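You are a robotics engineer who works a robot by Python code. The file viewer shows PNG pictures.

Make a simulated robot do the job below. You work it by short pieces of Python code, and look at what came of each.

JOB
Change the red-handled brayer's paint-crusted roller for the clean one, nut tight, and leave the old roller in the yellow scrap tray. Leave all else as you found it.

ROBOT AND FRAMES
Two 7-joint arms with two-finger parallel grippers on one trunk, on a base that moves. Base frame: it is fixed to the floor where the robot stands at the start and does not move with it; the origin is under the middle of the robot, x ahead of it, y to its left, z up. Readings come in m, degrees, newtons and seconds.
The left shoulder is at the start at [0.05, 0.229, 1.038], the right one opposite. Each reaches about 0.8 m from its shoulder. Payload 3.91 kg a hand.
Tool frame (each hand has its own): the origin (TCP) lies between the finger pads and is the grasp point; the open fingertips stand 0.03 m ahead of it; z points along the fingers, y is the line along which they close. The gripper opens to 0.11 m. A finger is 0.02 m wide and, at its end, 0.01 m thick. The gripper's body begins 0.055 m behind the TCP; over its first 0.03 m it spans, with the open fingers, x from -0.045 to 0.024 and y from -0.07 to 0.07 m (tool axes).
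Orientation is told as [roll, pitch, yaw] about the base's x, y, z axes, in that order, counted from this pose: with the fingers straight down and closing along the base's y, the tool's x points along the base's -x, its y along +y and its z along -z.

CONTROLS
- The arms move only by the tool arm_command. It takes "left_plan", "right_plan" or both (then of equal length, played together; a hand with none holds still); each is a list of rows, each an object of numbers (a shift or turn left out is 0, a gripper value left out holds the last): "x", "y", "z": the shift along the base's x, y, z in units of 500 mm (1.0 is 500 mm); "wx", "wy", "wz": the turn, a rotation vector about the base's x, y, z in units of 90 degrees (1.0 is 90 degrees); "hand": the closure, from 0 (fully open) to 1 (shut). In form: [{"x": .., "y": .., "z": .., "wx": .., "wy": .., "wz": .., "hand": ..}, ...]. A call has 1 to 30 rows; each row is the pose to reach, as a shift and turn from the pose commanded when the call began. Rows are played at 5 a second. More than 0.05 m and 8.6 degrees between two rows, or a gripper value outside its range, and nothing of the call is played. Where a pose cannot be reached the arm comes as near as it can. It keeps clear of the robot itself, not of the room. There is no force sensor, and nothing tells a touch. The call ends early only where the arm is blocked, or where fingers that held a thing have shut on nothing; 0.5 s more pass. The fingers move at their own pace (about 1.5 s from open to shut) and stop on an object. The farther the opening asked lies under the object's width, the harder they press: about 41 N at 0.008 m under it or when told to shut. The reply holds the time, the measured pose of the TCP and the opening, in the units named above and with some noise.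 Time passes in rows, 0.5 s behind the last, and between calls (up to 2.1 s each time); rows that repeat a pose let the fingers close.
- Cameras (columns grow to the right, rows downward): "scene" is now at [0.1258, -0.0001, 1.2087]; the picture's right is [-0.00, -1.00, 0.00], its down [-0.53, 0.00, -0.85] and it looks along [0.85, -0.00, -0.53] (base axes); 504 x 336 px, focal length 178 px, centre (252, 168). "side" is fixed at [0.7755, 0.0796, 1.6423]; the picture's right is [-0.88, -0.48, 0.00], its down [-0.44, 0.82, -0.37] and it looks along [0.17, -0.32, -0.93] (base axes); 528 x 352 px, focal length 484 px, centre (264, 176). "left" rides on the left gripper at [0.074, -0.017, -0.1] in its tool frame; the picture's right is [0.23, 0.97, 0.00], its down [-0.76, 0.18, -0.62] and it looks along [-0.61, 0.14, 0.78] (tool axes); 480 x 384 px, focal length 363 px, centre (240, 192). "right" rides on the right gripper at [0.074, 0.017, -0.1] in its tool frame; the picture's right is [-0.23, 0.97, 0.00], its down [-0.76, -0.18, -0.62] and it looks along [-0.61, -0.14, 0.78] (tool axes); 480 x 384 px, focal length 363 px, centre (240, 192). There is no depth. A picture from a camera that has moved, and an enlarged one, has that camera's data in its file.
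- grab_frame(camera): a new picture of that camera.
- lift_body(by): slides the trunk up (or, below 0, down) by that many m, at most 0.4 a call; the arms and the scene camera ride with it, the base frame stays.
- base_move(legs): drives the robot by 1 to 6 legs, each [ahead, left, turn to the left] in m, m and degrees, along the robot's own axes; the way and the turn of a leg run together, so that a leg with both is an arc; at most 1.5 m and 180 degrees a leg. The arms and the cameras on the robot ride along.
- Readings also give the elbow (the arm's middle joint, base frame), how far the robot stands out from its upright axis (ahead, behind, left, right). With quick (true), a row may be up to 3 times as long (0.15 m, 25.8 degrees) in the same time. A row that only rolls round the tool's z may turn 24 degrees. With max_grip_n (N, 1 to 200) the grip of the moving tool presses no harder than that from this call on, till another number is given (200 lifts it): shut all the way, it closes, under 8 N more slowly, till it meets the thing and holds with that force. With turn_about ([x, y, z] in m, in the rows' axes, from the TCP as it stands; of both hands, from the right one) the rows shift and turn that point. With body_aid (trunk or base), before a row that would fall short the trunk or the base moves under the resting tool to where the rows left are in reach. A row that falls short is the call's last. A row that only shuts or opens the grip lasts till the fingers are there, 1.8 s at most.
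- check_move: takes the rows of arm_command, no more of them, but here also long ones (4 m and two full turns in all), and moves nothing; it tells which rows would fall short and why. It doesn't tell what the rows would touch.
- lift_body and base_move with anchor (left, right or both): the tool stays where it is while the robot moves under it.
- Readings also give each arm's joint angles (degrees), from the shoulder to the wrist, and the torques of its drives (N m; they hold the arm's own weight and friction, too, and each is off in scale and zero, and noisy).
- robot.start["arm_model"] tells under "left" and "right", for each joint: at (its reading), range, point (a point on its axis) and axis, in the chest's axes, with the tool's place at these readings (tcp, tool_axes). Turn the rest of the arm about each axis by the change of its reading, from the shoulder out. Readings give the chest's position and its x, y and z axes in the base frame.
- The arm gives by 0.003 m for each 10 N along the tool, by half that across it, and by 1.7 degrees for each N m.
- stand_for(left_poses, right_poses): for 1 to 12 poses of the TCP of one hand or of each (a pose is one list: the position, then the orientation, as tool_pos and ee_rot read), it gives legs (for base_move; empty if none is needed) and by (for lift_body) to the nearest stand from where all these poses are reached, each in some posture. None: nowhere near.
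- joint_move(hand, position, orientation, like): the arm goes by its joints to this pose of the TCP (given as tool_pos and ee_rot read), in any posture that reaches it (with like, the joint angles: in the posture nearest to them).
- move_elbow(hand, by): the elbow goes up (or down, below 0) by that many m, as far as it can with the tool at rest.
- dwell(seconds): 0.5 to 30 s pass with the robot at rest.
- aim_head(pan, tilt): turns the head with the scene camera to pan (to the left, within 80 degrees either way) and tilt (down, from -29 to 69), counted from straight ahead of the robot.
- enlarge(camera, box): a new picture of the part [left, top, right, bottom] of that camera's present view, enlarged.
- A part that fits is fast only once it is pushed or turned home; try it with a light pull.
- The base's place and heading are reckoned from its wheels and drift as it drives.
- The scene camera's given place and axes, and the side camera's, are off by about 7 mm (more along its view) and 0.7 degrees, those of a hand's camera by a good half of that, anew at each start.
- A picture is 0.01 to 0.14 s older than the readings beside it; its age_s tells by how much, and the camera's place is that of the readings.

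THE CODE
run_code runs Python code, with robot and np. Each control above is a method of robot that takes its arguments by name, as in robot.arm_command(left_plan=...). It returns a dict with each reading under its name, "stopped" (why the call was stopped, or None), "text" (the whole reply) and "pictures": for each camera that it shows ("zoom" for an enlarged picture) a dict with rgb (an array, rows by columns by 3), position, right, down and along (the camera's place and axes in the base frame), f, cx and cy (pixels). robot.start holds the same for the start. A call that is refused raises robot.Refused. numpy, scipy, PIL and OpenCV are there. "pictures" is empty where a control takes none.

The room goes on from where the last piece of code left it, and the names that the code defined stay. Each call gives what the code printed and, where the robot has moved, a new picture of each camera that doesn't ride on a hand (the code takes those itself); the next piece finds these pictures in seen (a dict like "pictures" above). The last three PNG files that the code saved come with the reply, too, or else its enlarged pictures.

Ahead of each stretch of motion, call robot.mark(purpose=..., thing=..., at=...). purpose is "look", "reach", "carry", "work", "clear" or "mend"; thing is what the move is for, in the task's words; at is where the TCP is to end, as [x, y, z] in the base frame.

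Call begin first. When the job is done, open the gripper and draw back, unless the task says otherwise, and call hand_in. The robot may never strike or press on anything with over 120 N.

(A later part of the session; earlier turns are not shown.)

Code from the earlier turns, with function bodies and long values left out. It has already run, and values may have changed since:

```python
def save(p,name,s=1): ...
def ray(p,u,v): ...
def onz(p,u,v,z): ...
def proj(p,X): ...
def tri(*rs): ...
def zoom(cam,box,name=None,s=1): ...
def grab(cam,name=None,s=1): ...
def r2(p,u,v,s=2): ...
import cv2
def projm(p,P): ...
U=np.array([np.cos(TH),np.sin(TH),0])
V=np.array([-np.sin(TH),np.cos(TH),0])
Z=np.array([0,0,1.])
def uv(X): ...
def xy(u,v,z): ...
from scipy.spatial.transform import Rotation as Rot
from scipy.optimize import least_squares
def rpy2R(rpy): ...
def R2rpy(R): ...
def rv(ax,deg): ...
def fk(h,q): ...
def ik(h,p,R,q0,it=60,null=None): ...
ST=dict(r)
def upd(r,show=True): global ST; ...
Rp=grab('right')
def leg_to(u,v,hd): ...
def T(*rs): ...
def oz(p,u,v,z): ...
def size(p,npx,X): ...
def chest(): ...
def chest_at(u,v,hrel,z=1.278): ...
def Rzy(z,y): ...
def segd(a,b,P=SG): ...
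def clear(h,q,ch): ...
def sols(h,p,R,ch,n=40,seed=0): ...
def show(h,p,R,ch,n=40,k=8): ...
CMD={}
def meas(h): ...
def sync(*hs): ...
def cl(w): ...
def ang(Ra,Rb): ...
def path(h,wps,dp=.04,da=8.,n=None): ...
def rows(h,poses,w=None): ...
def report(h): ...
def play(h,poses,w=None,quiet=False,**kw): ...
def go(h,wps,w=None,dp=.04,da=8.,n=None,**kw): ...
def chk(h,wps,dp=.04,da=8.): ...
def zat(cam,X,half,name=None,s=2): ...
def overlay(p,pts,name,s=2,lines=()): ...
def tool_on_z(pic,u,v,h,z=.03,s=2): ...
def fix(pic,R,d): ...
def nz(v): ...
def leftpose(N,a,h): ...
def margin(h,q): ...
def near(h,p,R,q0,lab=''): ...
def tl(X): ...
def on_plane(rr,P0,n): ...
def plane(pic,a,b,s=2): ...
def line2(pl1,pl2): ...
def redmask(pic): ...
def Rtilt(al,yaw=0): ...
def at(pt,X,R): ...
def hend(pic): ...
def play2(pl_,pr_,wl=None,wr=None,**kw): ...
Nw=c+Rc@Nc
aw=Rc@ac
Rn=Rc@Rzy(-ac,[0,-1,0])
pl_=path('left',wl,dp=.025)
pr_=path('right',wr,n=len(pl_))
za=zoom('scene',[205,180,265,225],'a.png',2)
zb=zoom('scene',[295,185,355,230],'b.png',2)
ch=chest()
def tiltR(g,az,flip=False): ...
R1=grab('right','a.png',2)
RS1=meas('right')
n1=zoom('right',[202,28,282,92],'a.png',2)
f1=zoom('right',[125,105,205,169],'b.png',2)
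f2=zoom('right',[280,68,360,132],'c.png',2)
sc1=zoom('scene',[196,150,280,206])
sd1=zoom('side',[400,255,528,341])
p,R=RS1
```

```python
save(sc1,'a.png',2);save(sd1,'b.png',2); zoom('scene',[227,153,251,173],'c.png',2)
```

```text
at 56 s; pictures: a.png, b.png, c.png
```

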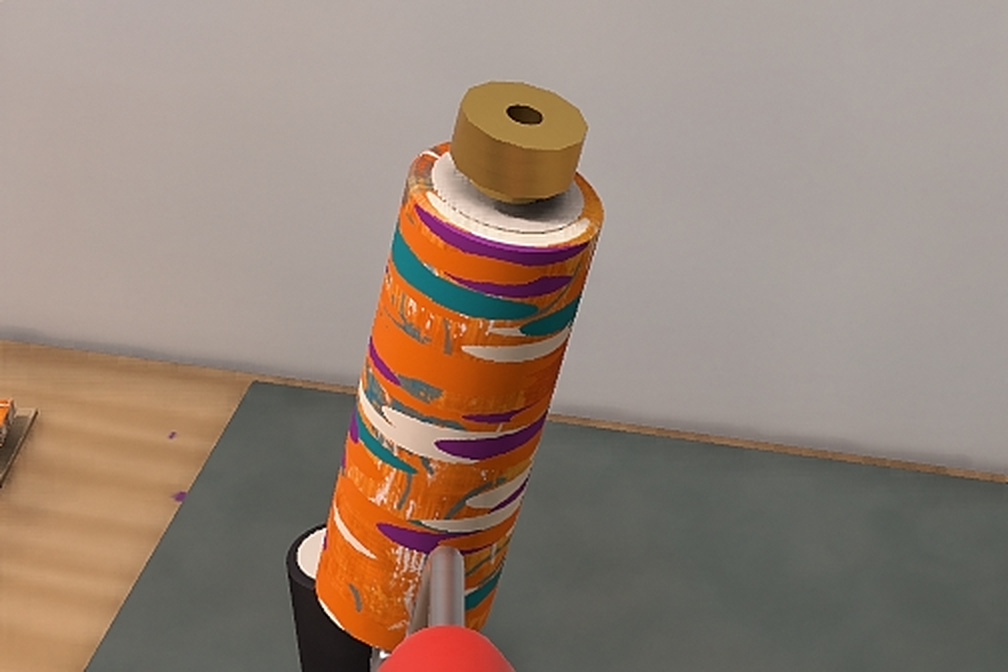

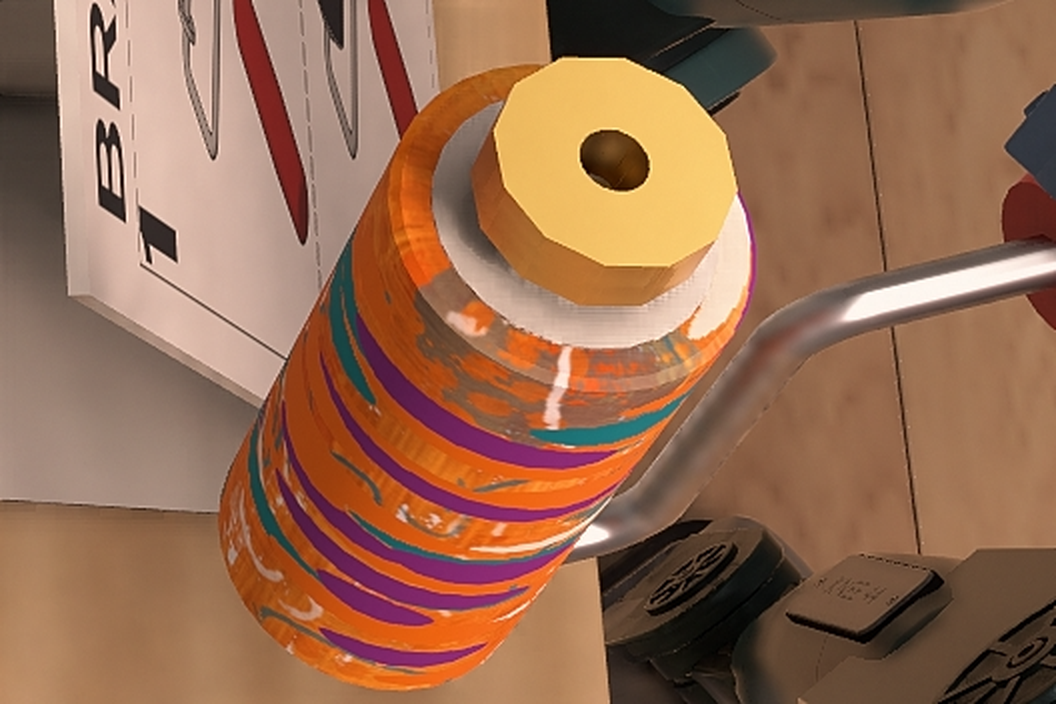

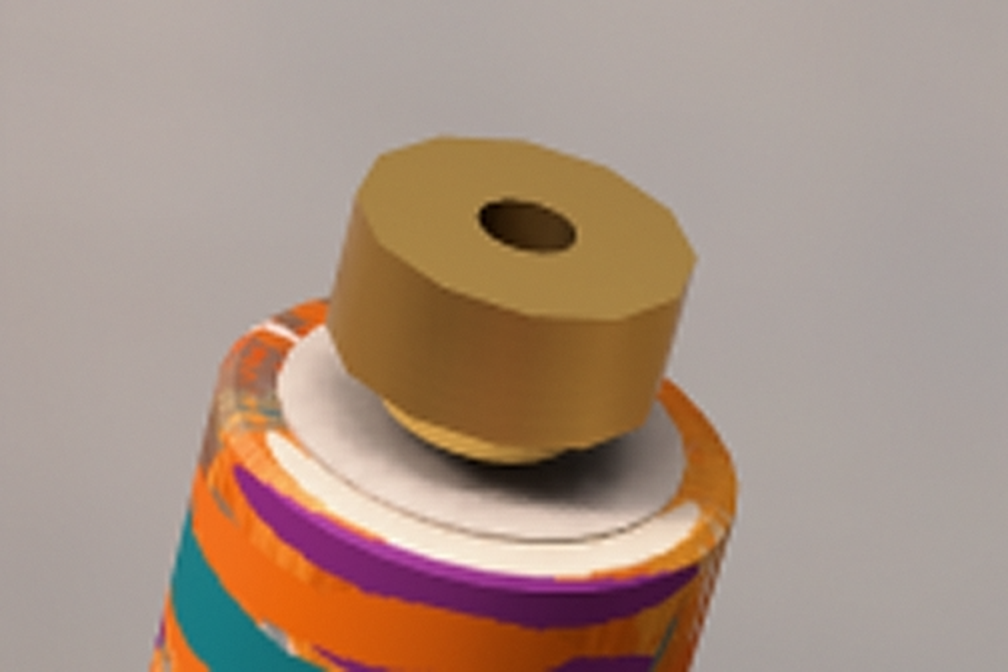

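```python
def midplane(pic,e1,e2,s=2):
    o,n1_=plane(pic,*e1,s);_,n2_=plane(pic,*e2,s)
    if n1_@n2_<0:n2_=-n2_
    return o,nz(n1_+n2_)
m1=midplane(sc1,((405,190),(317,590)),((604,225),(490,618))); m2=midplane(sd1,((388,160),(232,470)),((738,328),(492,650)))
a1=nz(np.cross(m1[1],m2[1])); a1*=np.sign(a1[2]); print('axle',a1,aw,np.degrees(np.arccos(a1@aw)),'plane angle',np.degrees(np.arccos(abs(m1[1]@m2[1]))))
X,e=tri(r2(sc1,524,114),r2(sd1,615,160)); print('nut',X,e,'planned',Nw)
CA=nz([-.6077,-.1401,.7817]); CR=nz([-.2245,.9745,0]); CR=nz(CR-CA*(CR@CA)); CD=np.cross(CA,CR)
CAL=np.zeros(6)
def hcam(pic,pose=None,cal=None):
    cal=CAL if cal is None else cal; p,R=pose if pose else (np.zeros(3),np.eye(3)); D=R@Rot.from_rotvec(cal[3:]).as_matrix()
    q=dict(pic); q.update(position=p+R@(np.array([.074,.017,-.1])+cal[:3]),right=D@CR,down=D@CD,along=D@CA); return q
for pic,u,v in((f1,479,136),(f1,684,641),(f2,295,203)): print('tip',onz(hcam(pic),u/2,v/2,.03))
p,R=CMD['right']
print('nut in tool by fixed cams',R.T@(X-p),'axle',R.T@a1)
verts=[(525,165),(653,221),(733,335),(743,476),(579,674),(450,690),(224,400),(270,273),(382,183)]
for z in(.09,.095,.1):
    cc=onz(hcam(n1),483.5/2,435/2,z); P=np.array([onz(hcam(n1),u/2,v/2,z) for u,v in verts])-cc
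    print(z,cc,np.linalg.norm(P,axis=1).mean(),np.round(np.degrees(np.arctan2(P[:,1],P[:,0]))%30,1))
print('nut dia side',size(sd1,np.hypot(738-492,187-134),X),'bore',size(sd1,71,X))
```

```text
axle [ 0.1982 -0.1635  0.9664] [ 0.1952 -0.1697  0.966 ] 0.4002765492771263 plane angle 46.21075290795833
nut [ 0.6604 -0.0656  1.2462] [0.0031854880755877047, 0.003185488075587731] planned [ 0.665  -0.0663  1.2416]
tip [ 0.0167 -0.0265  0.03  ]
tip [-0.0036 -0.0263  0.03  ]
tip [0.0171 0.0285 0.03  ]
nut in tool by fixed cams [-0.0013 -0.0054  0.0916] axle [ 0.007  -0.0002 -1.    ]
0.09 [0.0094 0.0033 0.09  ] 0.011500780202323646 [21.5 21.3 21.1 21.9 21.  20.2 20.6 20.  20.8]
0.095 [0.0076 0.003  0.095 ] 0.01180343231291111 [21.5 21.3 21.1 21.9 21.  20.2 20.6 20.  20.8]
0.1 [0.0059 0.0026 0.1   ] 0.012106084423498576 [21.5 21.3 21.1 21.9 21.  20.2 20.6 20.  20.8]
nut dia side 0.025123789763547878 bore 0.007088525402641599
at 56 s; pictures: none, as the robot has not moved
```

```python
print(onz(hcam(Rp),183.5/2,267.5/2,.03),onz(hcam(Rp),784/2,130/2,.03),onz(hcam(Rp),226/2,346/2,.03))
def roll(R,deg): return R@rv(Z,deg)
def bore(pic,guess=None):
    a=np.asarray(pic['rgb']).astype(float); g=a[...,0]+a[...,1]
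    return g
OBS=[dict(pic=n1,cmd=CMD['right'],meas=RS1,px=(483.5/2,435/2))]
aw=nz(aw+a1); Rn=Rzy(-aw,Rn[:,1]); Nw=Nw+.003*aw
go('right',[(Nw+.07*aw,roll(Rn,55))])
n2=zat('right',Nw+roll(Rn,55)[:,0]*.007,40,'a.png'); OBS.append(dict(pic=n2,cmd=CMD['right'],meas=meas('right')))
go('right',[(Nw+.045*aw,roll(Rn,96))])
n3=zat('right',Nw+roll(Rn,96)[:,0]*.007,45,'b.png'); OBS.append(dict(pic=n3,cmd=CMD['right'],meas=meas('right')))
sc2=zoom('scene',[196,130,280,186],'c.png',2)
print(ST['text'])
```

```text
[ 0.016  -0.0582  0.03  ] [0.0175 0.0599 0.03  ] [-0.0041 -0.0584  0.03  ]
t 58.2 right stop=None uv [ 0.585  -0.3579  1.3125] err mm [1.9 0.1 0.3] deg 0.3 w 0.05
   q [144.6, 44.9, -119.2, 103.6, -45.5, 81.1, 104.7] tau [9.95, -2.97, 4.71, -3.68, -0.01, -0.27, 0.07] elb [ 0.579 -0.701  1.458] chest z 1.2768 {'up': 0.26, 'fore': 0.343, 'hand': 0.273, 'body': 0.27, 'cam': 0.306}
t 60.0 right stop=None uv [ 0.5819 -0.3521  1.2868] err mm [ 1.6 -0.1 -1.2] deg 0.32 w 0.05
   q [146.0, 43.7, -124.8, 106.5, -44.8, 75.0, 144.4] tau [9.05, -2.66, 5.2, -3.55, 0.03, -0.23, 0.07] elb [ 0.572 -0.696  1.465] chest z 1.2776 {'up': 0.262, 'fore': 0.349, 'hand': 0.248, 'body': 0.255, 'cam': 0.268}
t: 60.0
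left_tool_pos: [0.5459, -0.1272, 1.1862]
left_ee_rot: [-75.1, 2.6, 40.1]
left_gripper_width: 0.0251
left_joint angles: [67.8, 33.5, -74.1, 117.4, 127.5, -41.9, 38.9]
left_joint torques: [11.37, -0.78, 6.43, 2.05, 0.72, 0.93, -0.03]
left_elbow: [0.1434, 0.083, 1.1809]
right_tool_pos: [0.6761, -0.0744, 1.2868]
right_ee_rot: [-1.9, -15.1, 147.3]
right_gripper_width: 0.05
right_joint angles: [146.0, 43.7, -124.8, 106.5, -44.8, 75.0, 144.4]
right_joint torques: [9.05, -2.66, 5.2, -3.55, 0.03, -0.23, 0.07]
right_elbow: [0.8124, -0.3905, 1.4652]
right joints allow a turn about the tool's z of: [40.0, -330.0]
trunk travel left (down, up): [-0.497, 0.006]
robot x, y, heading: [0.3446, -0.3613, 62.3]
stands out: [0.462, 0.295, 0.448, 0.504]
chest position: [0.3429, -0.3614, 1.2776]
chest axes: [[0.4628, 0.8865, -0.0001], [-0.8865, 0.4628, 0.0003], [0.0003, 0.0, 1.0]]
head pan, tilt: [-25.0, 35.0]
at 60 s; pictures: scene, side, a.png, b.png, c.png
```

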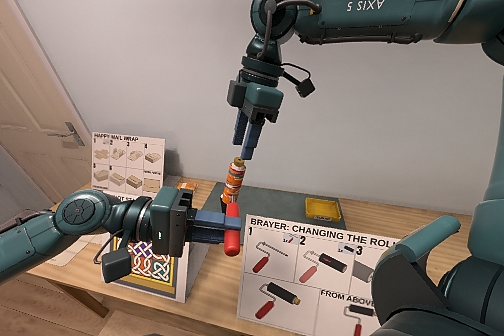

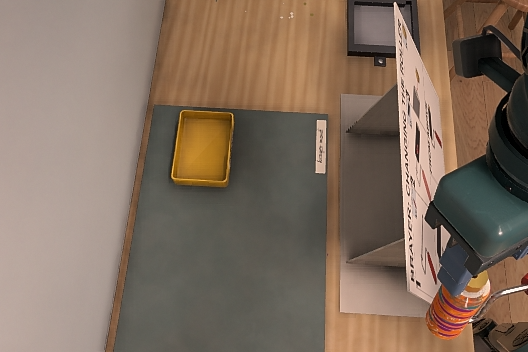

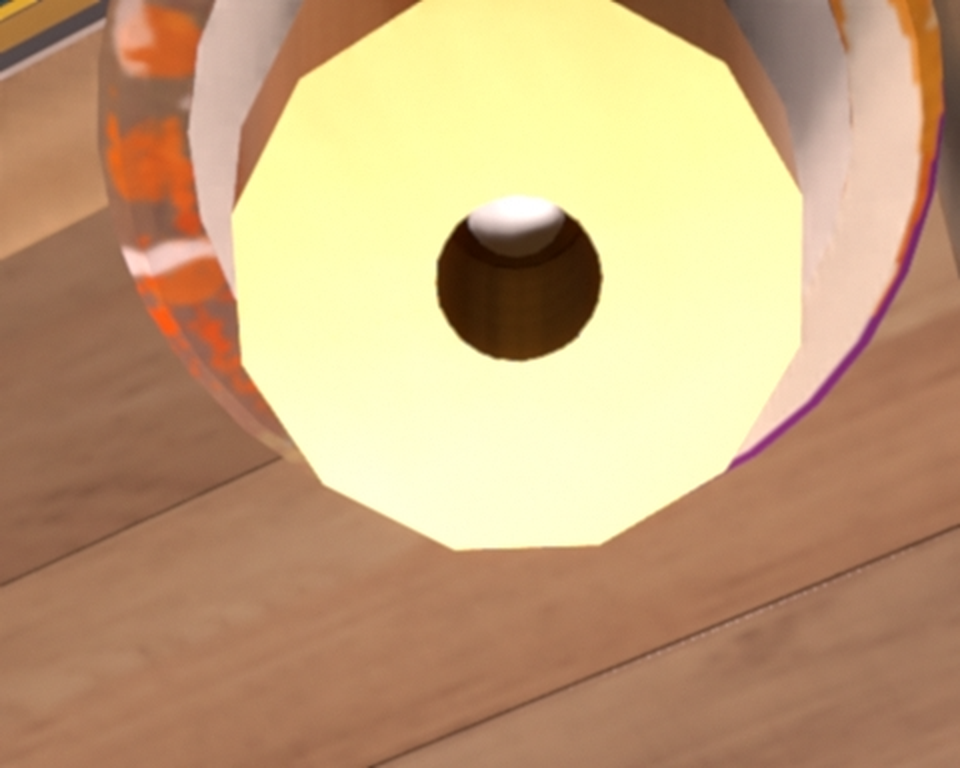

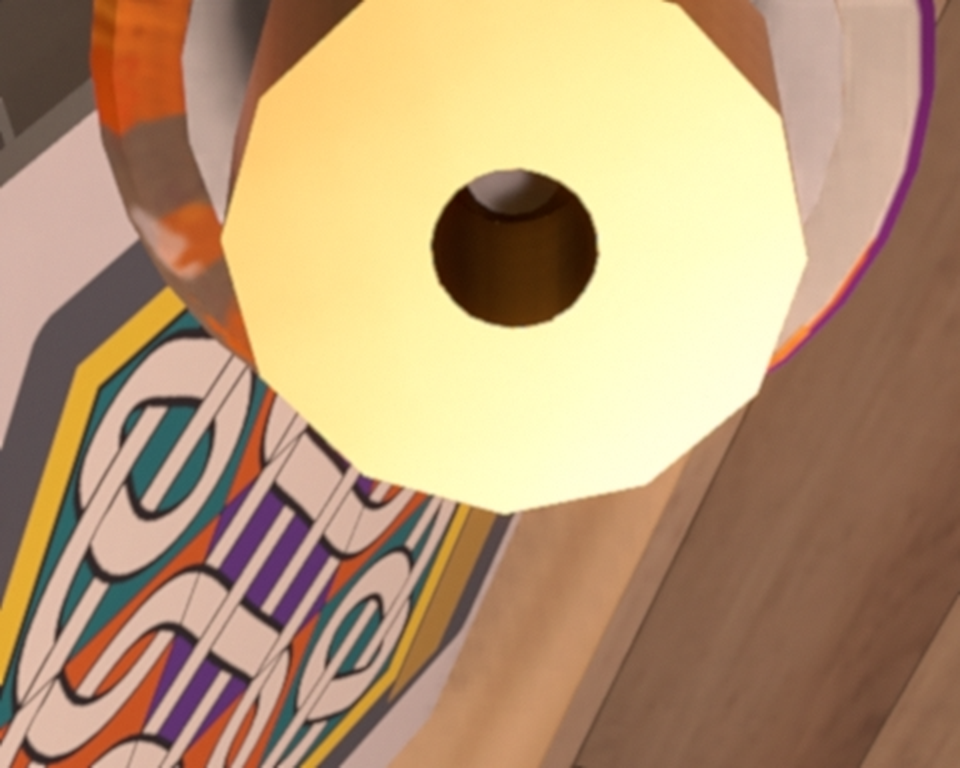

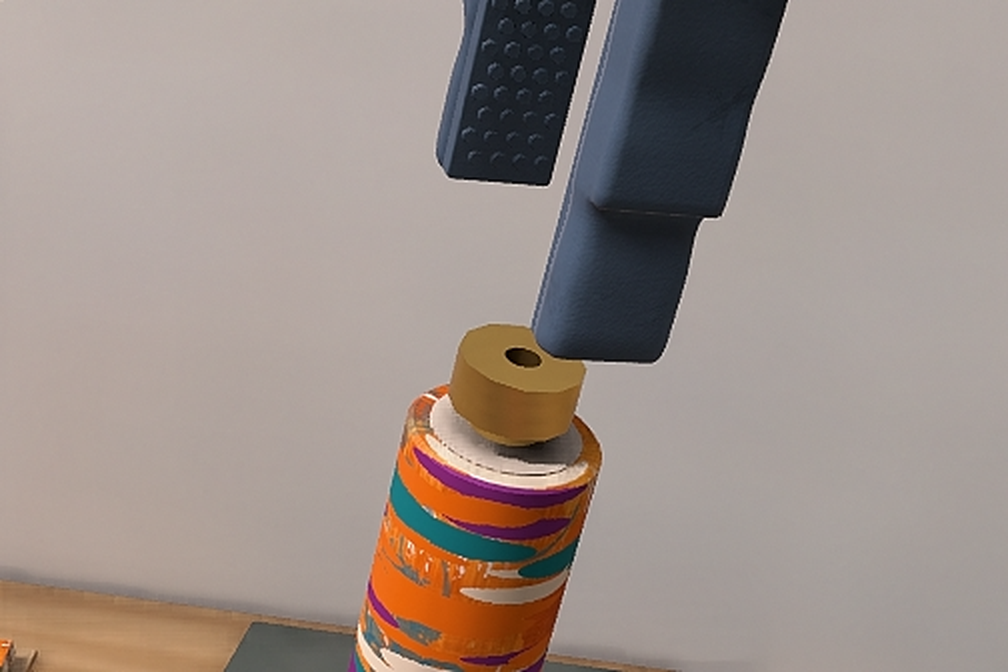

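```python
OBS[0]['v']=verts
OBS[1].update(px=(519/2,278/2),v=[(301,78),(232,216),(242,363),(323,485),(455,551),(601,546),(801,344),(803,196),(724,62)])
OBS[2].update(px=(515/2,247.5/2),v=[(259,100),(221,241),(506,515),(649,485),(759,393),(808,258),(780,114)])
TIPS=[(f1,479,136,1,-1,.05,1.),(f1,684,641,-1,-1,.05,1.5),(f2,295,203,1,1,.05,1.),(Rp,183.5,267.5,1,-1,.1098,2.),(Rp,784,130,1,1,.1098,2.),(Rp,226,346,-1,-1,.1098,3.)]
def res(x,key='meas'):
    cal=x[:6]; N=x[6:9]; rad,b,hw,tz=x[9:13]; out=[*(cal[:3]/.005),*(cal[3:]/np.radians(.4)),(b-.0007)/.0005,(hw-.0095)/.0005,(tz-.03)/.0007]
    for i,o in enumerate(OBS):
        d=x[13+3*i:16+3*i]; out+=list(d/.0005); pose=(o[key][0]+d,o[key][1]); cam=hcam(o['pic'],pose,cal)
        out+=list((proj(cam,N)-o['px'])/.7)
        for u,v in o['v']: out.append((np.linalg.norm(on_plane(r2(cam,u,v),N,aw)-N)-rad)/.00008)
    for pic,u,v,sx,sy,w,sg in TIPS:
        out+=list((onz(hcam(pic,None,cal),u/2,v/2,tz)[:2]-[sx*hw,sy*(w/2+b)])/(.00015*sg))
    return np.array(out)
for key in('cmd','meas'):
    s=least_squares(res,np.r_[np.zeros(6),Nw,.0115,.0007,.0095,.03,np.zeros(9)],args=(key,),x_scale=1e-3)
    x=s.x; p,R=OBS[2][key]; sd=np.sqrt(np.diag(np.linalg.inv(s.jac.T@s.jac)))
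    print(key,round(s.cost,1),'cal',x[:3]*1e3,np.degrees(x[3:6]),'N',x[6:9],sd[6:9]*1e3,x[9:13]*1e3,'nut in tool',R.T@(x[6:9]-p-x[19:22])*1e3,x[13:]*1e3)
CAL=x[:6].copy(); NR=x[9]
def nutfit(pic,c,vs):
    cam=hcam(pic)
    def f(z):
        cc=onz(cam,c[0],c[1],z); P=np.array([onz(cam,u/2,v/2,z) for u,v in vs])-cc; return cc,P
    r0=np.linalg.norm(f(.02)[1],axis=1).mean(); r1=np.linalg.norm(f(.06)[1],axis=1).mean(); z=.02+.04*(NR-r0)/(r1-r0)
    cc,P=f(z); ph=np.degrees(np.angle(np.exp(12j*np.arctan2(P[:,1],P[:,0])).mean()))/12
    return cc,ph
for o in OBS: print(nutfit(o['pic'],o['px'],o['v']))
```

```text
cmd 10.0 cal [-10.9417  -2.2939   6.5671] [-0.3647  0.2132  0.387 ] N [ 0.666  -0.0676  1.2392] [0.6687 0.4561 1.4043] [11.5066  0.9764  9.5371 29.8714] nut in tool [ 1.8929  0.6602 49.8104] [ 0.2005 -0.075   0.0553 -0.3443  0.1553  0.1185  0.1438 -0.0803 -0.1738]
meas 12.3 cal [-10.9061  -2.6426   6.3636] [-0.5055  0.2346  0.3328] N [ 0.6672 -0.0675  1.2381] [0.6721 0.4602 1.4124] [11.5629  1.0005  9.5377 29.8764] nut in tool [ 1.7754  0.6779 50.0984] [ 0.5605  0.1186  0.1657 -0.6667 -0.0365 -0.294   0.1063 -0.0821  0.1283]
(array([-0.0011,  0.0019,  0.0979]), np.float64(-8.649832526491664))
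(array([0.0014, 0.0022, 0.0754]), np.float64(-3.642987396764756))
(array([0.0018, 0.0007, 0.0502]), np.float64(-14.728550071034467))
at 60 s; pictures: none, as the robot has not moved
```

```python
p,R=CMD['right']; Nt=np.array([.0018,.0007,.0501])
print('scene cam in tool',R.T@(sc2['position']-p))
pts=[np.array([sx*.0095,sy*.026,.0299]) for sy in(-1,1) for sx in(-1,1)]+[Nt]
for q_ in pts: print(q_,2*proj(sc2,p+R@q_))
sc2b=zoom('scene',[226,138,262,166]); overlay(sc2b,[p+R@q_ for q_ in pts],'a.png')
for q_ in pts: print(q_,2*proj(sc2b,p+R@q_))
```

```text
scene cam in tool [-0.1304  0.2976 -0.1358]
[-0.0095 -0.026   0.0299] [456.0454 202.7334]
[ 0.0095 -0.026   0.0299] [555.9728 210.183 ]
[-0.0095  0.026   0.0299] [538.8662 359.35  ]
[0.0095 0.026  0.0299] [648.2013 364.0934]
[0.0018 0.0007 0.0501] [533.0876 382.393 ]
[-0.0095 -0.026   0.0299] [264.0908 213.4668]
[ 0.0095 -0.026   0.0299] [463.9456 228.3659]
[-0.0095  0.026   0.0299] [429.7325 526.7   ]
[0.0095 0.026  0.0299] [648.4025 536.1868]
[0.0018 0.0007 0.0501] [418.1752 572.786 ]
at 60 s; pictures: a.png
```

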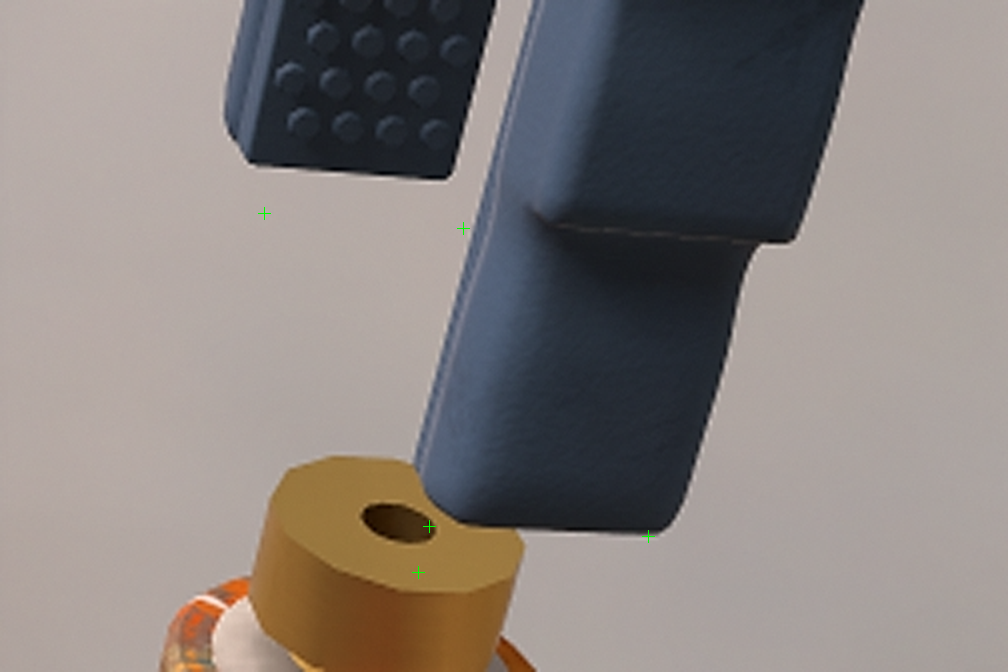

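```python
def tmove(h,d,deg=0):
    p,R=CMD[h]; return (p+R@np.array(d,float),roll(R,deg))
go('right',[tmove('right',[.0016,.0007,.032])],w=.036,n=4)
n4=zoom('right',[180,85,300,181],'a.png',2)
play('right',[CMD['right']],w=0)
NUT0=CMD['right']; NUT0m=meas('right')
n5=zoom('right',[180,85,300,181],'b.png',2)
sc3=zoom('scene',[196,140,280,196],'c.png',2)
report('left')
```

```text
t 61.2 right stop=None uv [ 0.5776 -0.3458  1.2568] err mm [ 0.4 -0.1  0.2] deg 0.32 w 0.0364
   q [143.4, 43.5, -126.0, 109.8, -47.5, 70.2, 146.0] tau [10.34, -2.74, 4.82, -3.25, 0.11, -0.28, 0.06] elb [ 0.577 -0.692  1.457] chest z 1.2776 {'up': 0.26, 'fore': 0.323, 'hand': 0.217, 'body': 0.224, 'cam': 0.237}
t 62.0 right stop=None uv [ 0.5786 -0.3463  1.2577] err mm [ 1.5 -0.1  1.1] deg 0.32 w 0.0212
   q [143.5, 43.5, -126.0, 109.6, -47.4, 70.4, 146.0] tau [10.28, -3.82, 5.15, -3.1, 0.35, -0.16, 0.09] elb [ 0.577 -0.692  1.457] chest z 1.2776 {'up': 0.26, 'fore': 0.324, 'hand': 0.218, 'body': 0.225, 'cam': 0.238}
t 62.0 left stop=None uv [ 0.4412 -0.3451  1.1862] err mm [ 0.1  0.  -0. ] deg 0.13 w 0.0251
   q [67.8, 33.5, -74.1, 117.5, 127.4, -42.0, 38.9] tau [11.03, -0.14, 6.8, 1.58, 0.69, 1.07, -0.04] elb [0.165 0.015 1.181] chest z 1.2776 {'up': 0.363, 'fore': 0.201, 'hand': 0.176, 'body': 0.15, 'cam': 0.265}
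at 62 s; pictures: scene, side, a.png, b.png, c.png
```

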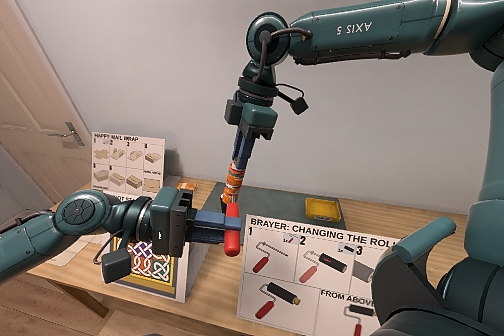

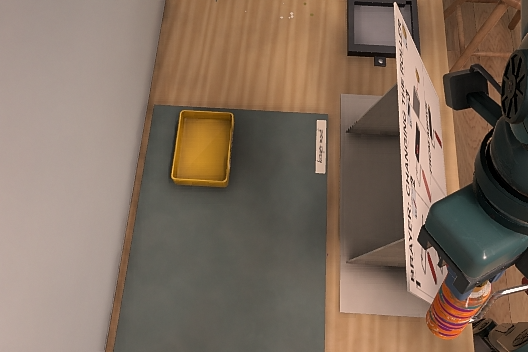

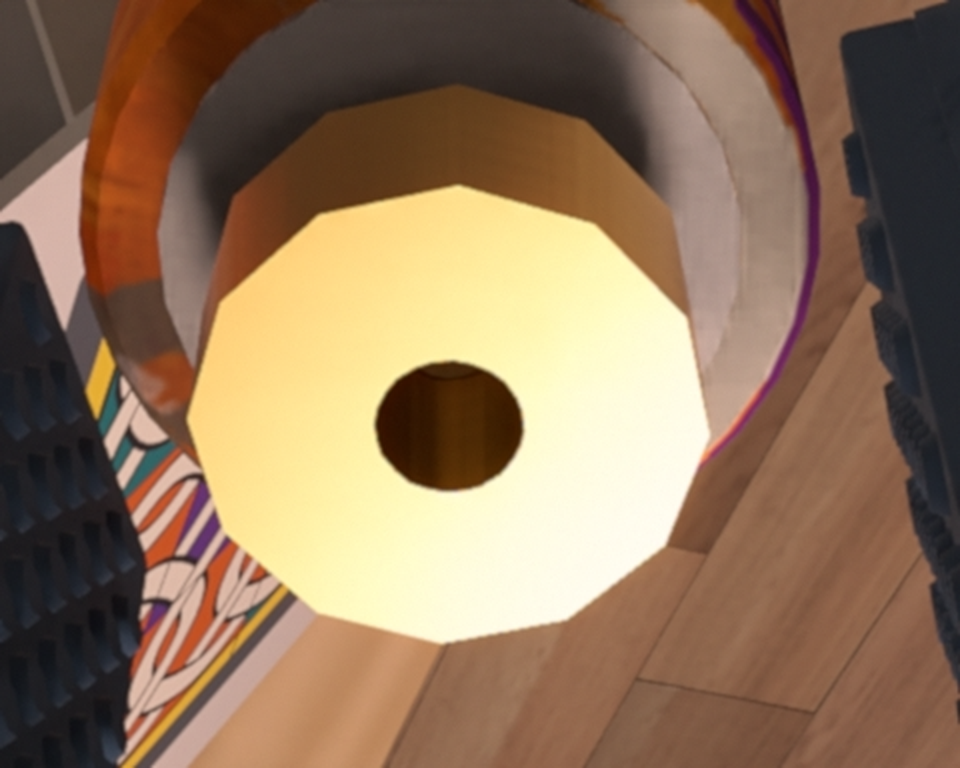

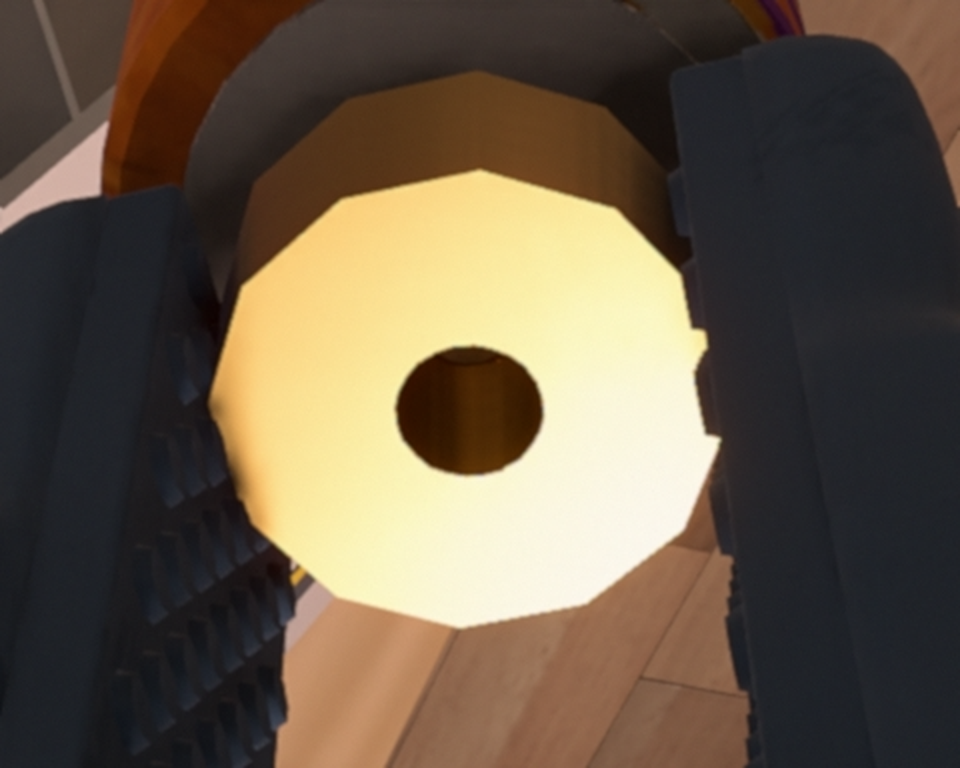

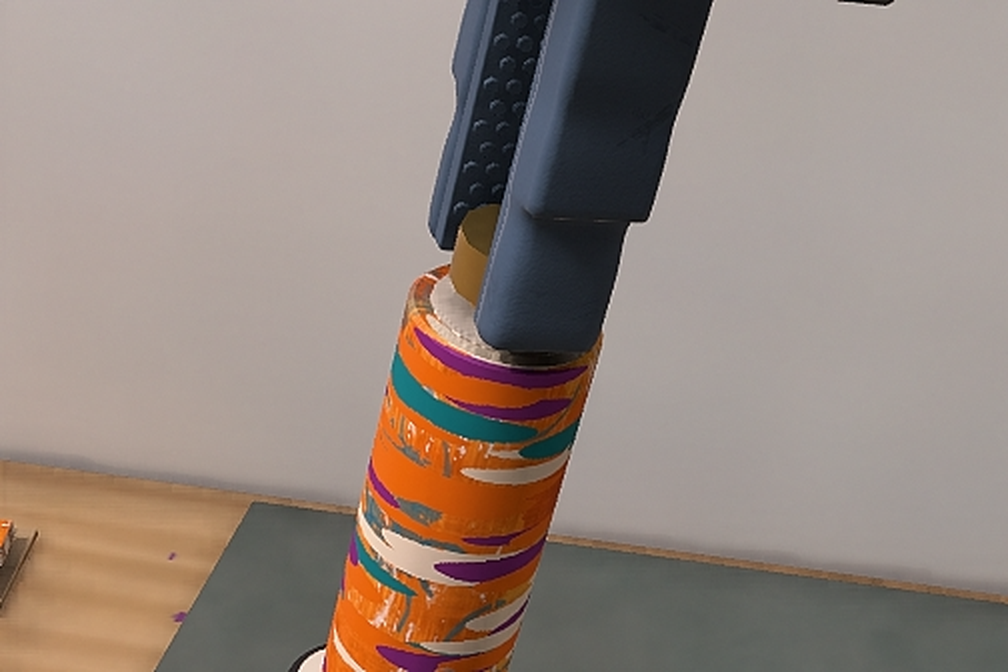

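```python
print(nutfit(n4,(449.5/2,426/2),[(459,184),(596,223),(686,317),(711,437),(667,546),(568,620),(444,644),(318,613),(223,532),(187,418),(220,302),(318,215)]))
print(nutfit(n5,(469.5/2,410.5/2),[(480,169),(616,207),(686,530),(588,604),(462,629),(337,597),(242,287),(341,199)]))
from scipy.ndimage import gaussian_filter, map_coordinates
def edgefit(pic,cam,model,x0,scale,rng=(14,6,3),prior=None):
    a=gaussian_filter(np.asarray(pic['rgb']).astype(float),(.8,.8,0)); x=np.array(x0,float)
    def px(x):
        P,Tn=model(x); A=np.stack(projm64(cam,P),1); B=np.stack(projm64(cam,P+1e-5*Tn),1); t=B-A; t/=np.linalg.norm(t,axis=1)[:,None]; return A,np.stack([-t[:,1],t[:,0]],1)
    for rg in rng:
        A,n=px(x); ss=np.arange(-rg,rg+.01,.25); Q=A[:,None]+ss[None,:,None]*n[:,None]
        pr=np.stack([map_coordinates(a[...,c],[Q[...,1]-.5,Q[...,0]-.5],order=1,mode='nearest') for c in range(3)],-1)
        g=np.linalg.norm(np.gradient(pr,axis=1),axis=2)*4; k=g.argmax(1); ok=g.max(1)>4; tg=A+ss[k][:,None]*n
        def f(y):
            r_=((px(y)[0]-tg)*n).sum(1)[ok]
            return np.r_[r_,prior(y)] if prior else r_
        s=least_squares(f,x,loss='cauchy',f_scale=max(.4,rg/8),x_scale=scale); x=s.x
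    r_=np.abs(((px(x)[0]-tg)*n).sum(1)[ok]); return x,(int((r_<.6).sum()),len(A))
def projm64(p,P):
    d=P-np.array(p['position']); z=d@np.array(p['along'])
    return p['cx']+p['f']*(d@np.array(p['right']))/z,p['cy']+p['f']*(d@np.array(p['down']))/z
def nutmodel(x):
    t=np.linspace(0,2*np.pi,36,endpoint=False); P=list(x[:3]+.00335*np.stack([np.cos(t),np.sin(t),0*t],1)); Tn=list(np.stack([-np.sin(t),np.cos(t),0*t],1))
    for i in range(12):
        a,b=[x[:3]+NR*np.array([np.cos(u),np.sin(u),0]) for u in np.radians([x[3]+30*i,x[3]+30*i+30])]
        for s_ in(.15,.3,.5,.7,.85): P.append(a+s_*(b-a)); Tn.append(nz(b-a))
    return np.array(P),np.array(Tn)
def nutauto(pic,x0):
    x,q=edgefit(pic,hcam(pic),nutmodel,x0,[1e-3,1e-3,1e-3,3]); return x,q
for n_ in(n4,n5):
    x,q=nutauto(n_,[0,0,.018,15]); print(x[:3]*1e3,x[3],q)
def turn(deg,dz=0,step=22,hold=0,**kw):
    p,R=CMD['right']; n=int(np.ceil(abs(deg)/step))
    ps=[(p+R[:,2]*dz*(i+1)/n,roll(R,deg*(i+1)/n)) for i in range(n)]; ps+=[ps[-1]]*hold
    rw=rows('right',ps,kw.pop('w',None))
    for i,row in enumerate(rw):
        a=R[:,2]*deg*min(i+1,n)/n/90; row.update(wx=float(a[0]),wy=float(a[1]),wz=float(a[2]))
    r=robot.arm_command(right_plan=rw,**kw); upd(r,False); CMD['right']=ps[-1]; report('right')
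    if r['stopped'] or 'short' in r['text']: print(r['text'])
    return r
robot.mark(purpose='work',thing='nut',at=list(CMD['right'][0]))
turn(-40,dz=-.0002,step=8); report('left')
n6=zoom('right',[180,85,300,181],'b.png',2); x,q=nutauto(n6,[0,0,.018,15]); print(x[:3]*1e3,x[3],q)
sc4=zoom('scene',[196,140,280,196],'c.png',2); print(hend(grab('left')))
```

```text
(array([ 0.0006, -0.0009,  0.0186]), np.float64(-14.450896391113282))
(array([ 0.0007, -0.    ,  0.0195]), np.float64(-14.577342572551332))
[ 0.482  -0.978  18.7624] 15.645097038838369 (58, 96)
[ 0.4714 -0.021  19.7886] 15.659642473370404 (48, 96)
t 63.6 right stop=None uv [ 0.5787 -0.3459  1.2573] err mm [1.5 0.3 0.5] deg 0.03 w 0.0211
   q [137.1, 46.0, -117.7, 109.4, -52.1, 74.6, 109.6] tau [9.51, -2.97, 5.59, -3.35, 0.01, -0.41, 0.01] elb [ 0.593 -0.692  1.438] chest z 1.2776 {'up': 0.253, 'fore': 0.322, 'hand': 0.218, 'body': 0.215, 'cam': 0.25}
t 63.6 left stop=None uv [ 0.4415 -0.345   1.1862] err mm [ 0.3  0.3 -0. ] deg 0.42 w 0.0251
   q [67.8, 33.5, -74.1, 117.4, 127.5, -41.9, 39.0] tau [11.05, -0.31, 6.98, 2.69, 0.71, 0.96, -0.13] elb [0.165 0.015 1.181] chest z 1.2776 {'up': 0.363, 'fore': 0.201, 'hand': 0.176, 'body': 0.149, 'cam': 0.265}
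[ 0.3985 -0.0534 19.884 ] 15.931719841437804 (52, 96)
(np.float64(46.71), np.float64(268.62))
at 64 s; pictures: scene, side, b.png, c.png
```

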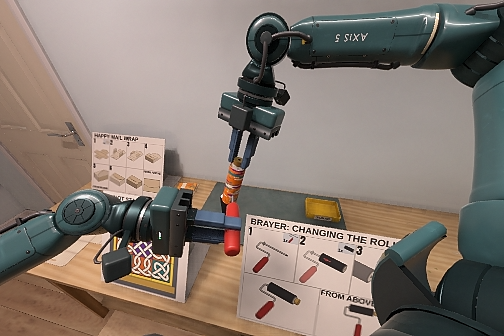

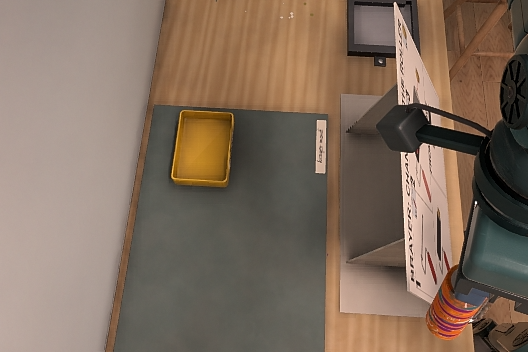

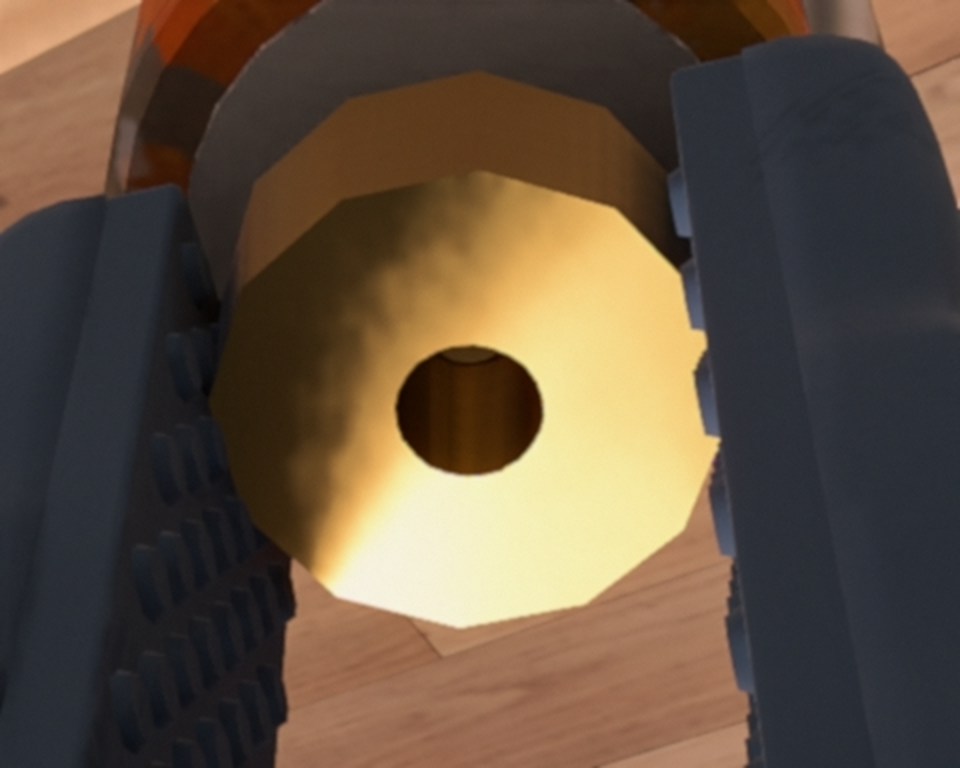

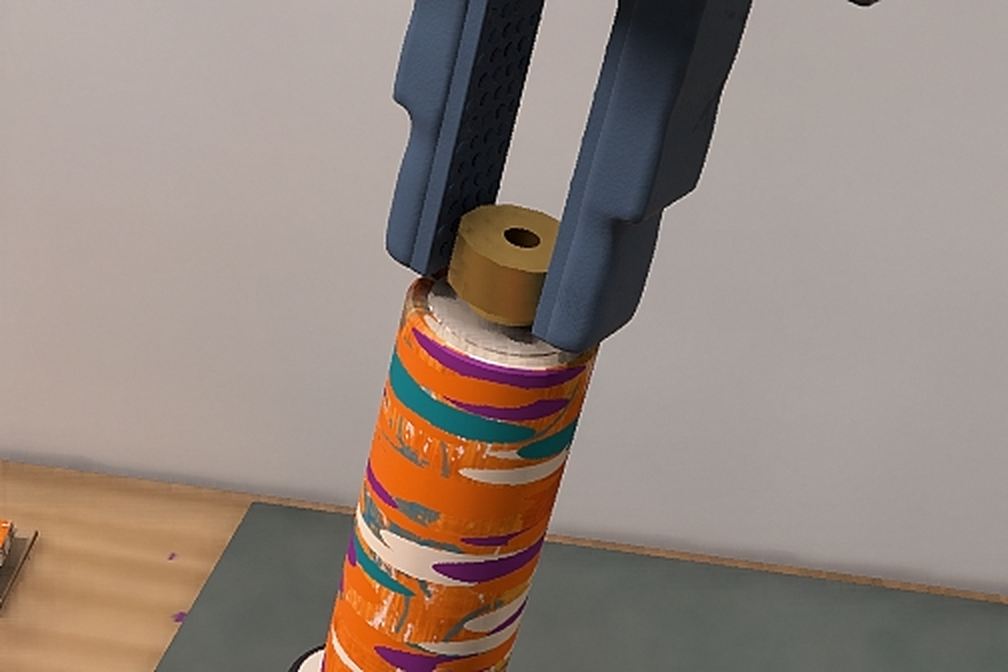

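```python
TOT=-40
turn(-260,dz=-.001,step=22); TOT-=260; report('left')
n7=zoom('right',[180,75,300,171],'b.png',2); x,q=nutauto(n7,[0,0,.0195,15]); print(x[:3]*1e3,x[3],q)
sc5=zoom('scene',[196,140,280,196],'c.png',2); print(hend(grab('left')))
print([l for l in ST['text'].split('\n') if 'allow' in l])
```

```text
t 66.5 right stop=None uv [ 0.5786 -0.3464  1.2581] err mm [ 1.4 -0.   0.3] deg 0.39 w 0.0211
   q [109.6, 49.7, -82.8, 109.7, -66.8, 91.3, -140.4] tau [10.7, -2.07, 6.45, -2.09, 0.43, -0.1, 0.05] elb [ 0.634 -0.677  1.354] chest z 1.2775 {'up': 0.208, 'fore': 0.24, 'hand': 0.219, 'body': 0.221, 'cam': 0.251}
t 66.5 left stop=None uv [ 0.4413 -0.3454  1.1841] err mm [ 0.3 -0.2 -2.1] deg 0.19 w 0.0251
   q [67.5, 33.5, -73.9, 117.4, 127.6, -42.2, 38.4] tau [10.93, -0.74, 7.03, 1.45, 0.65, 1.06, -0.06] elb [0.16  0.016 1.177] chest z 1.2775 {'up': 0.363, 'fore': 0.2, 'hand': 0.175, 'body': 0.149, 'cam': 0.265}
[ 0.3417 -0.0703 19.9929] 15.727411894206071 (54, 96)
(np.float64(47.07), np.float64(268.49))
["right joints allow a turn about the tool's z of: [340.0, -30.0]"]
at 66 s; pictures: scene, side, b.png, c.png
```

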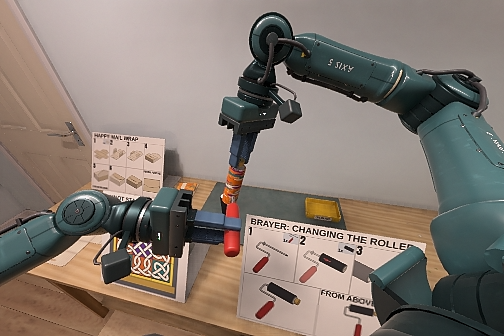

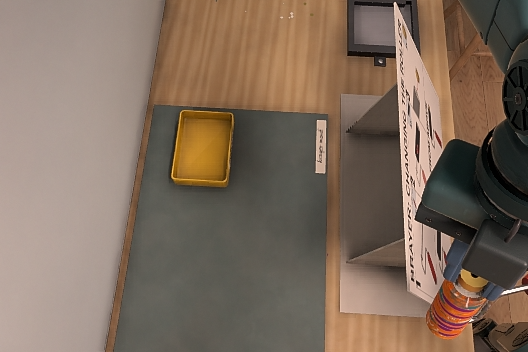

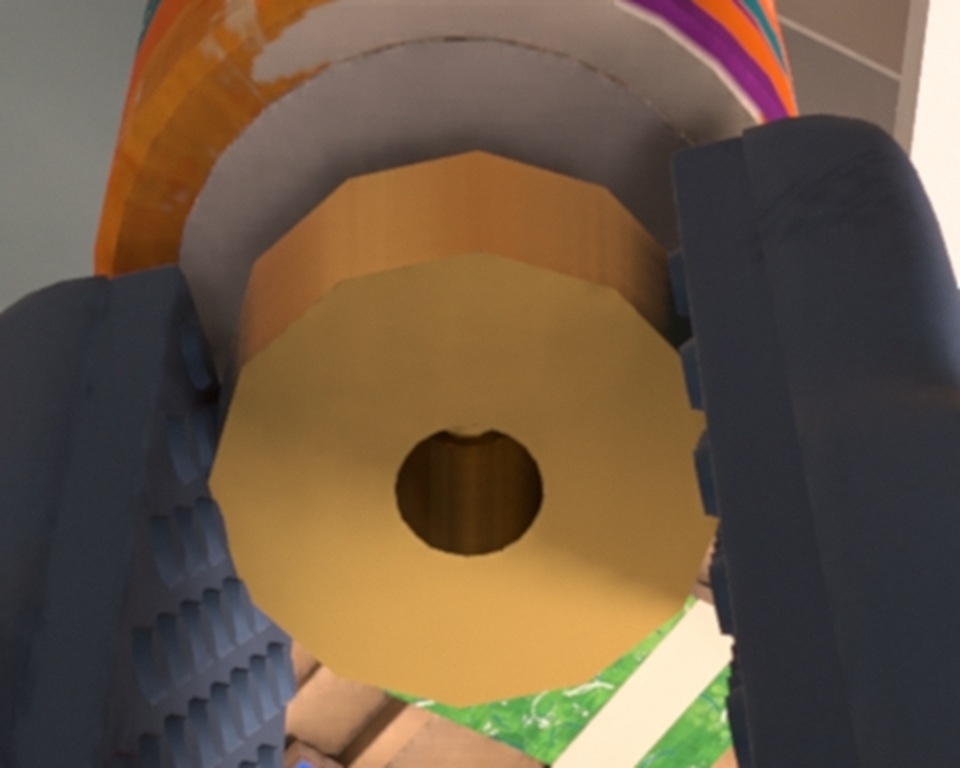

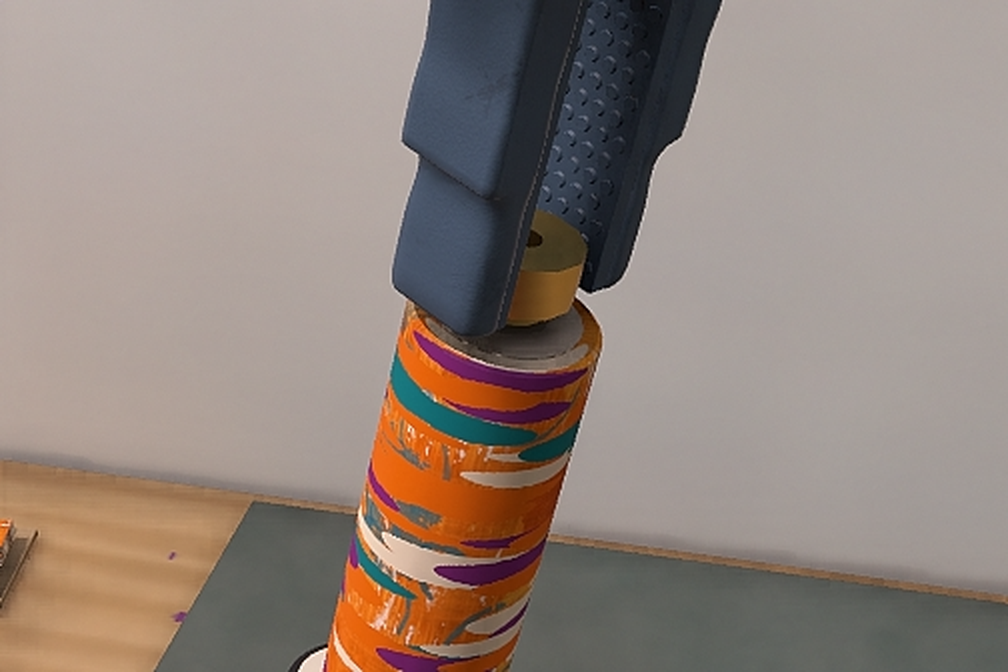

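```python
def capmodel(c):
    def m(x):
        t=np.radians(np.linspace(-55,65,50)); return np.array([c[0],c[1],x[0]])+.0141*np.stack([np.cos(t),np.sin(t),0*t],1),np.stack([-np.sin(t),np.cos(t),0*t],1)
    return m
def gap(pic,g0=.016,ph=15,z0=.0195):
    x,q=nutauto(pic,[0,0,z0,ph]); best=None
    for g in(g0-.0015,g0,g0+.0015,g0+.003):
        z,q2=edgefit(pic,hcam(pic),capmodel(x),[x[2]+g],[1e-3],rng=(6,3))
        if best is None or q2[0]>best[1][0]: best=(z,q2)
    print('nut',np.round(x[:3]*1e3,2),round(x[3],1),q,'cap below nut top',round((best[0][0]-x[2])*1e3,2),best[1]); return x,best[0][0]-x[2]
def shift(pa,pb,box):
    l,t,r_,b=box; A=np.asarray(pa['rgb']).astype('float32');B=np.asarray(pb['rgb']).astype('float32')
    m=cv2.matchTemplate(B,A[t:b,l:r_],cv2.TM_CCOEFF_NORMED); y,x=np.unravel_index(m.argmax(),m.shape)
    if 0<x<m.shape[1]-1 and 0<y<m.shape[0]-1:
        return np.array([x-l+(m[y,x-1]-m[y,x+1])/2/(m[y,x-1]-2*m[y,x]+m[y,x+1]),y-t+(m[y-1,x]-m[y+1,x])/2/(m[y-1,x]-2*m[y,x]+m[y+1,x])]),float(m.max())
    return np.array([x-l,y-t]),float(m.max())
RBOX=(195,215,265,300)
gap(n5);gap(n7); print(shift(sc3,sc5,RBOX))
play('right',[tmove('right',[0,0,-.002])]*2)
n8=zoom('right',[180,70,300,166],'b.png',2); gap(n8)
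sc6=zoom('scene',[196,140,280,196],'c.png',2); print(shift(sc3,sc6,RBOX)); report('left')
```

```text
nut [ 0.46 -0.02 19.81] 15.7 (46, 96) cap below nut top 16.6 (11, 50)
nut [ 0.34 -0.07 19.99] 15.7 (54, 96) cap below nut top 16.74 (15, 50)
(array([0.1099, 1.5798]), 0.9584640264511108)
t 67.1 right stop=None uv [ 0.5781 -0.3464  1.2596] err mm [ 0.5  0.1 -0.1] deg 0.31 w 0.0211
   q [109.7, 49.4, -82.8, 109.3, -66.6, 91.7, -140.4] tau [11.55, -1.79, 5.84, -2.23, 0.37, -0.19, 0.06] elb [ 0.634 -0.676  1.351] chest z 1.2775 {'up': 0.209, 'fore': 0.241, 'hand': 0.22, 'body': 0.222, 'cam': 0.253}
nut [ 0.38 -0.09 19.97] 15.9 (55, 96) cap below nut top 17.34 (16, 50)
(array([-0.5911, -2.0931]), 0.9819584488868713)
t 67.1 left stop=None uv [ 0.4406 -0.3448  1.1853] err mm [-0.6  0.1 -0.9] deg 0.33 w 0.0251
   q [67.5, 33.5, -73.8, 117.4, 127.6, -42.2, 38.4] tau [11.3, -0.09, 5.91, 2.15, 0.54, 0.79, 0.02] elb [0.16  0.016 1.177] chest z 1.2775 {'up': 0.363, 'fore': 0.2, 'hand': 0.176, 'body': 0.149, 'cam': 0.265}
at 67 s; pictures: scene, side, b.png, c.png
```

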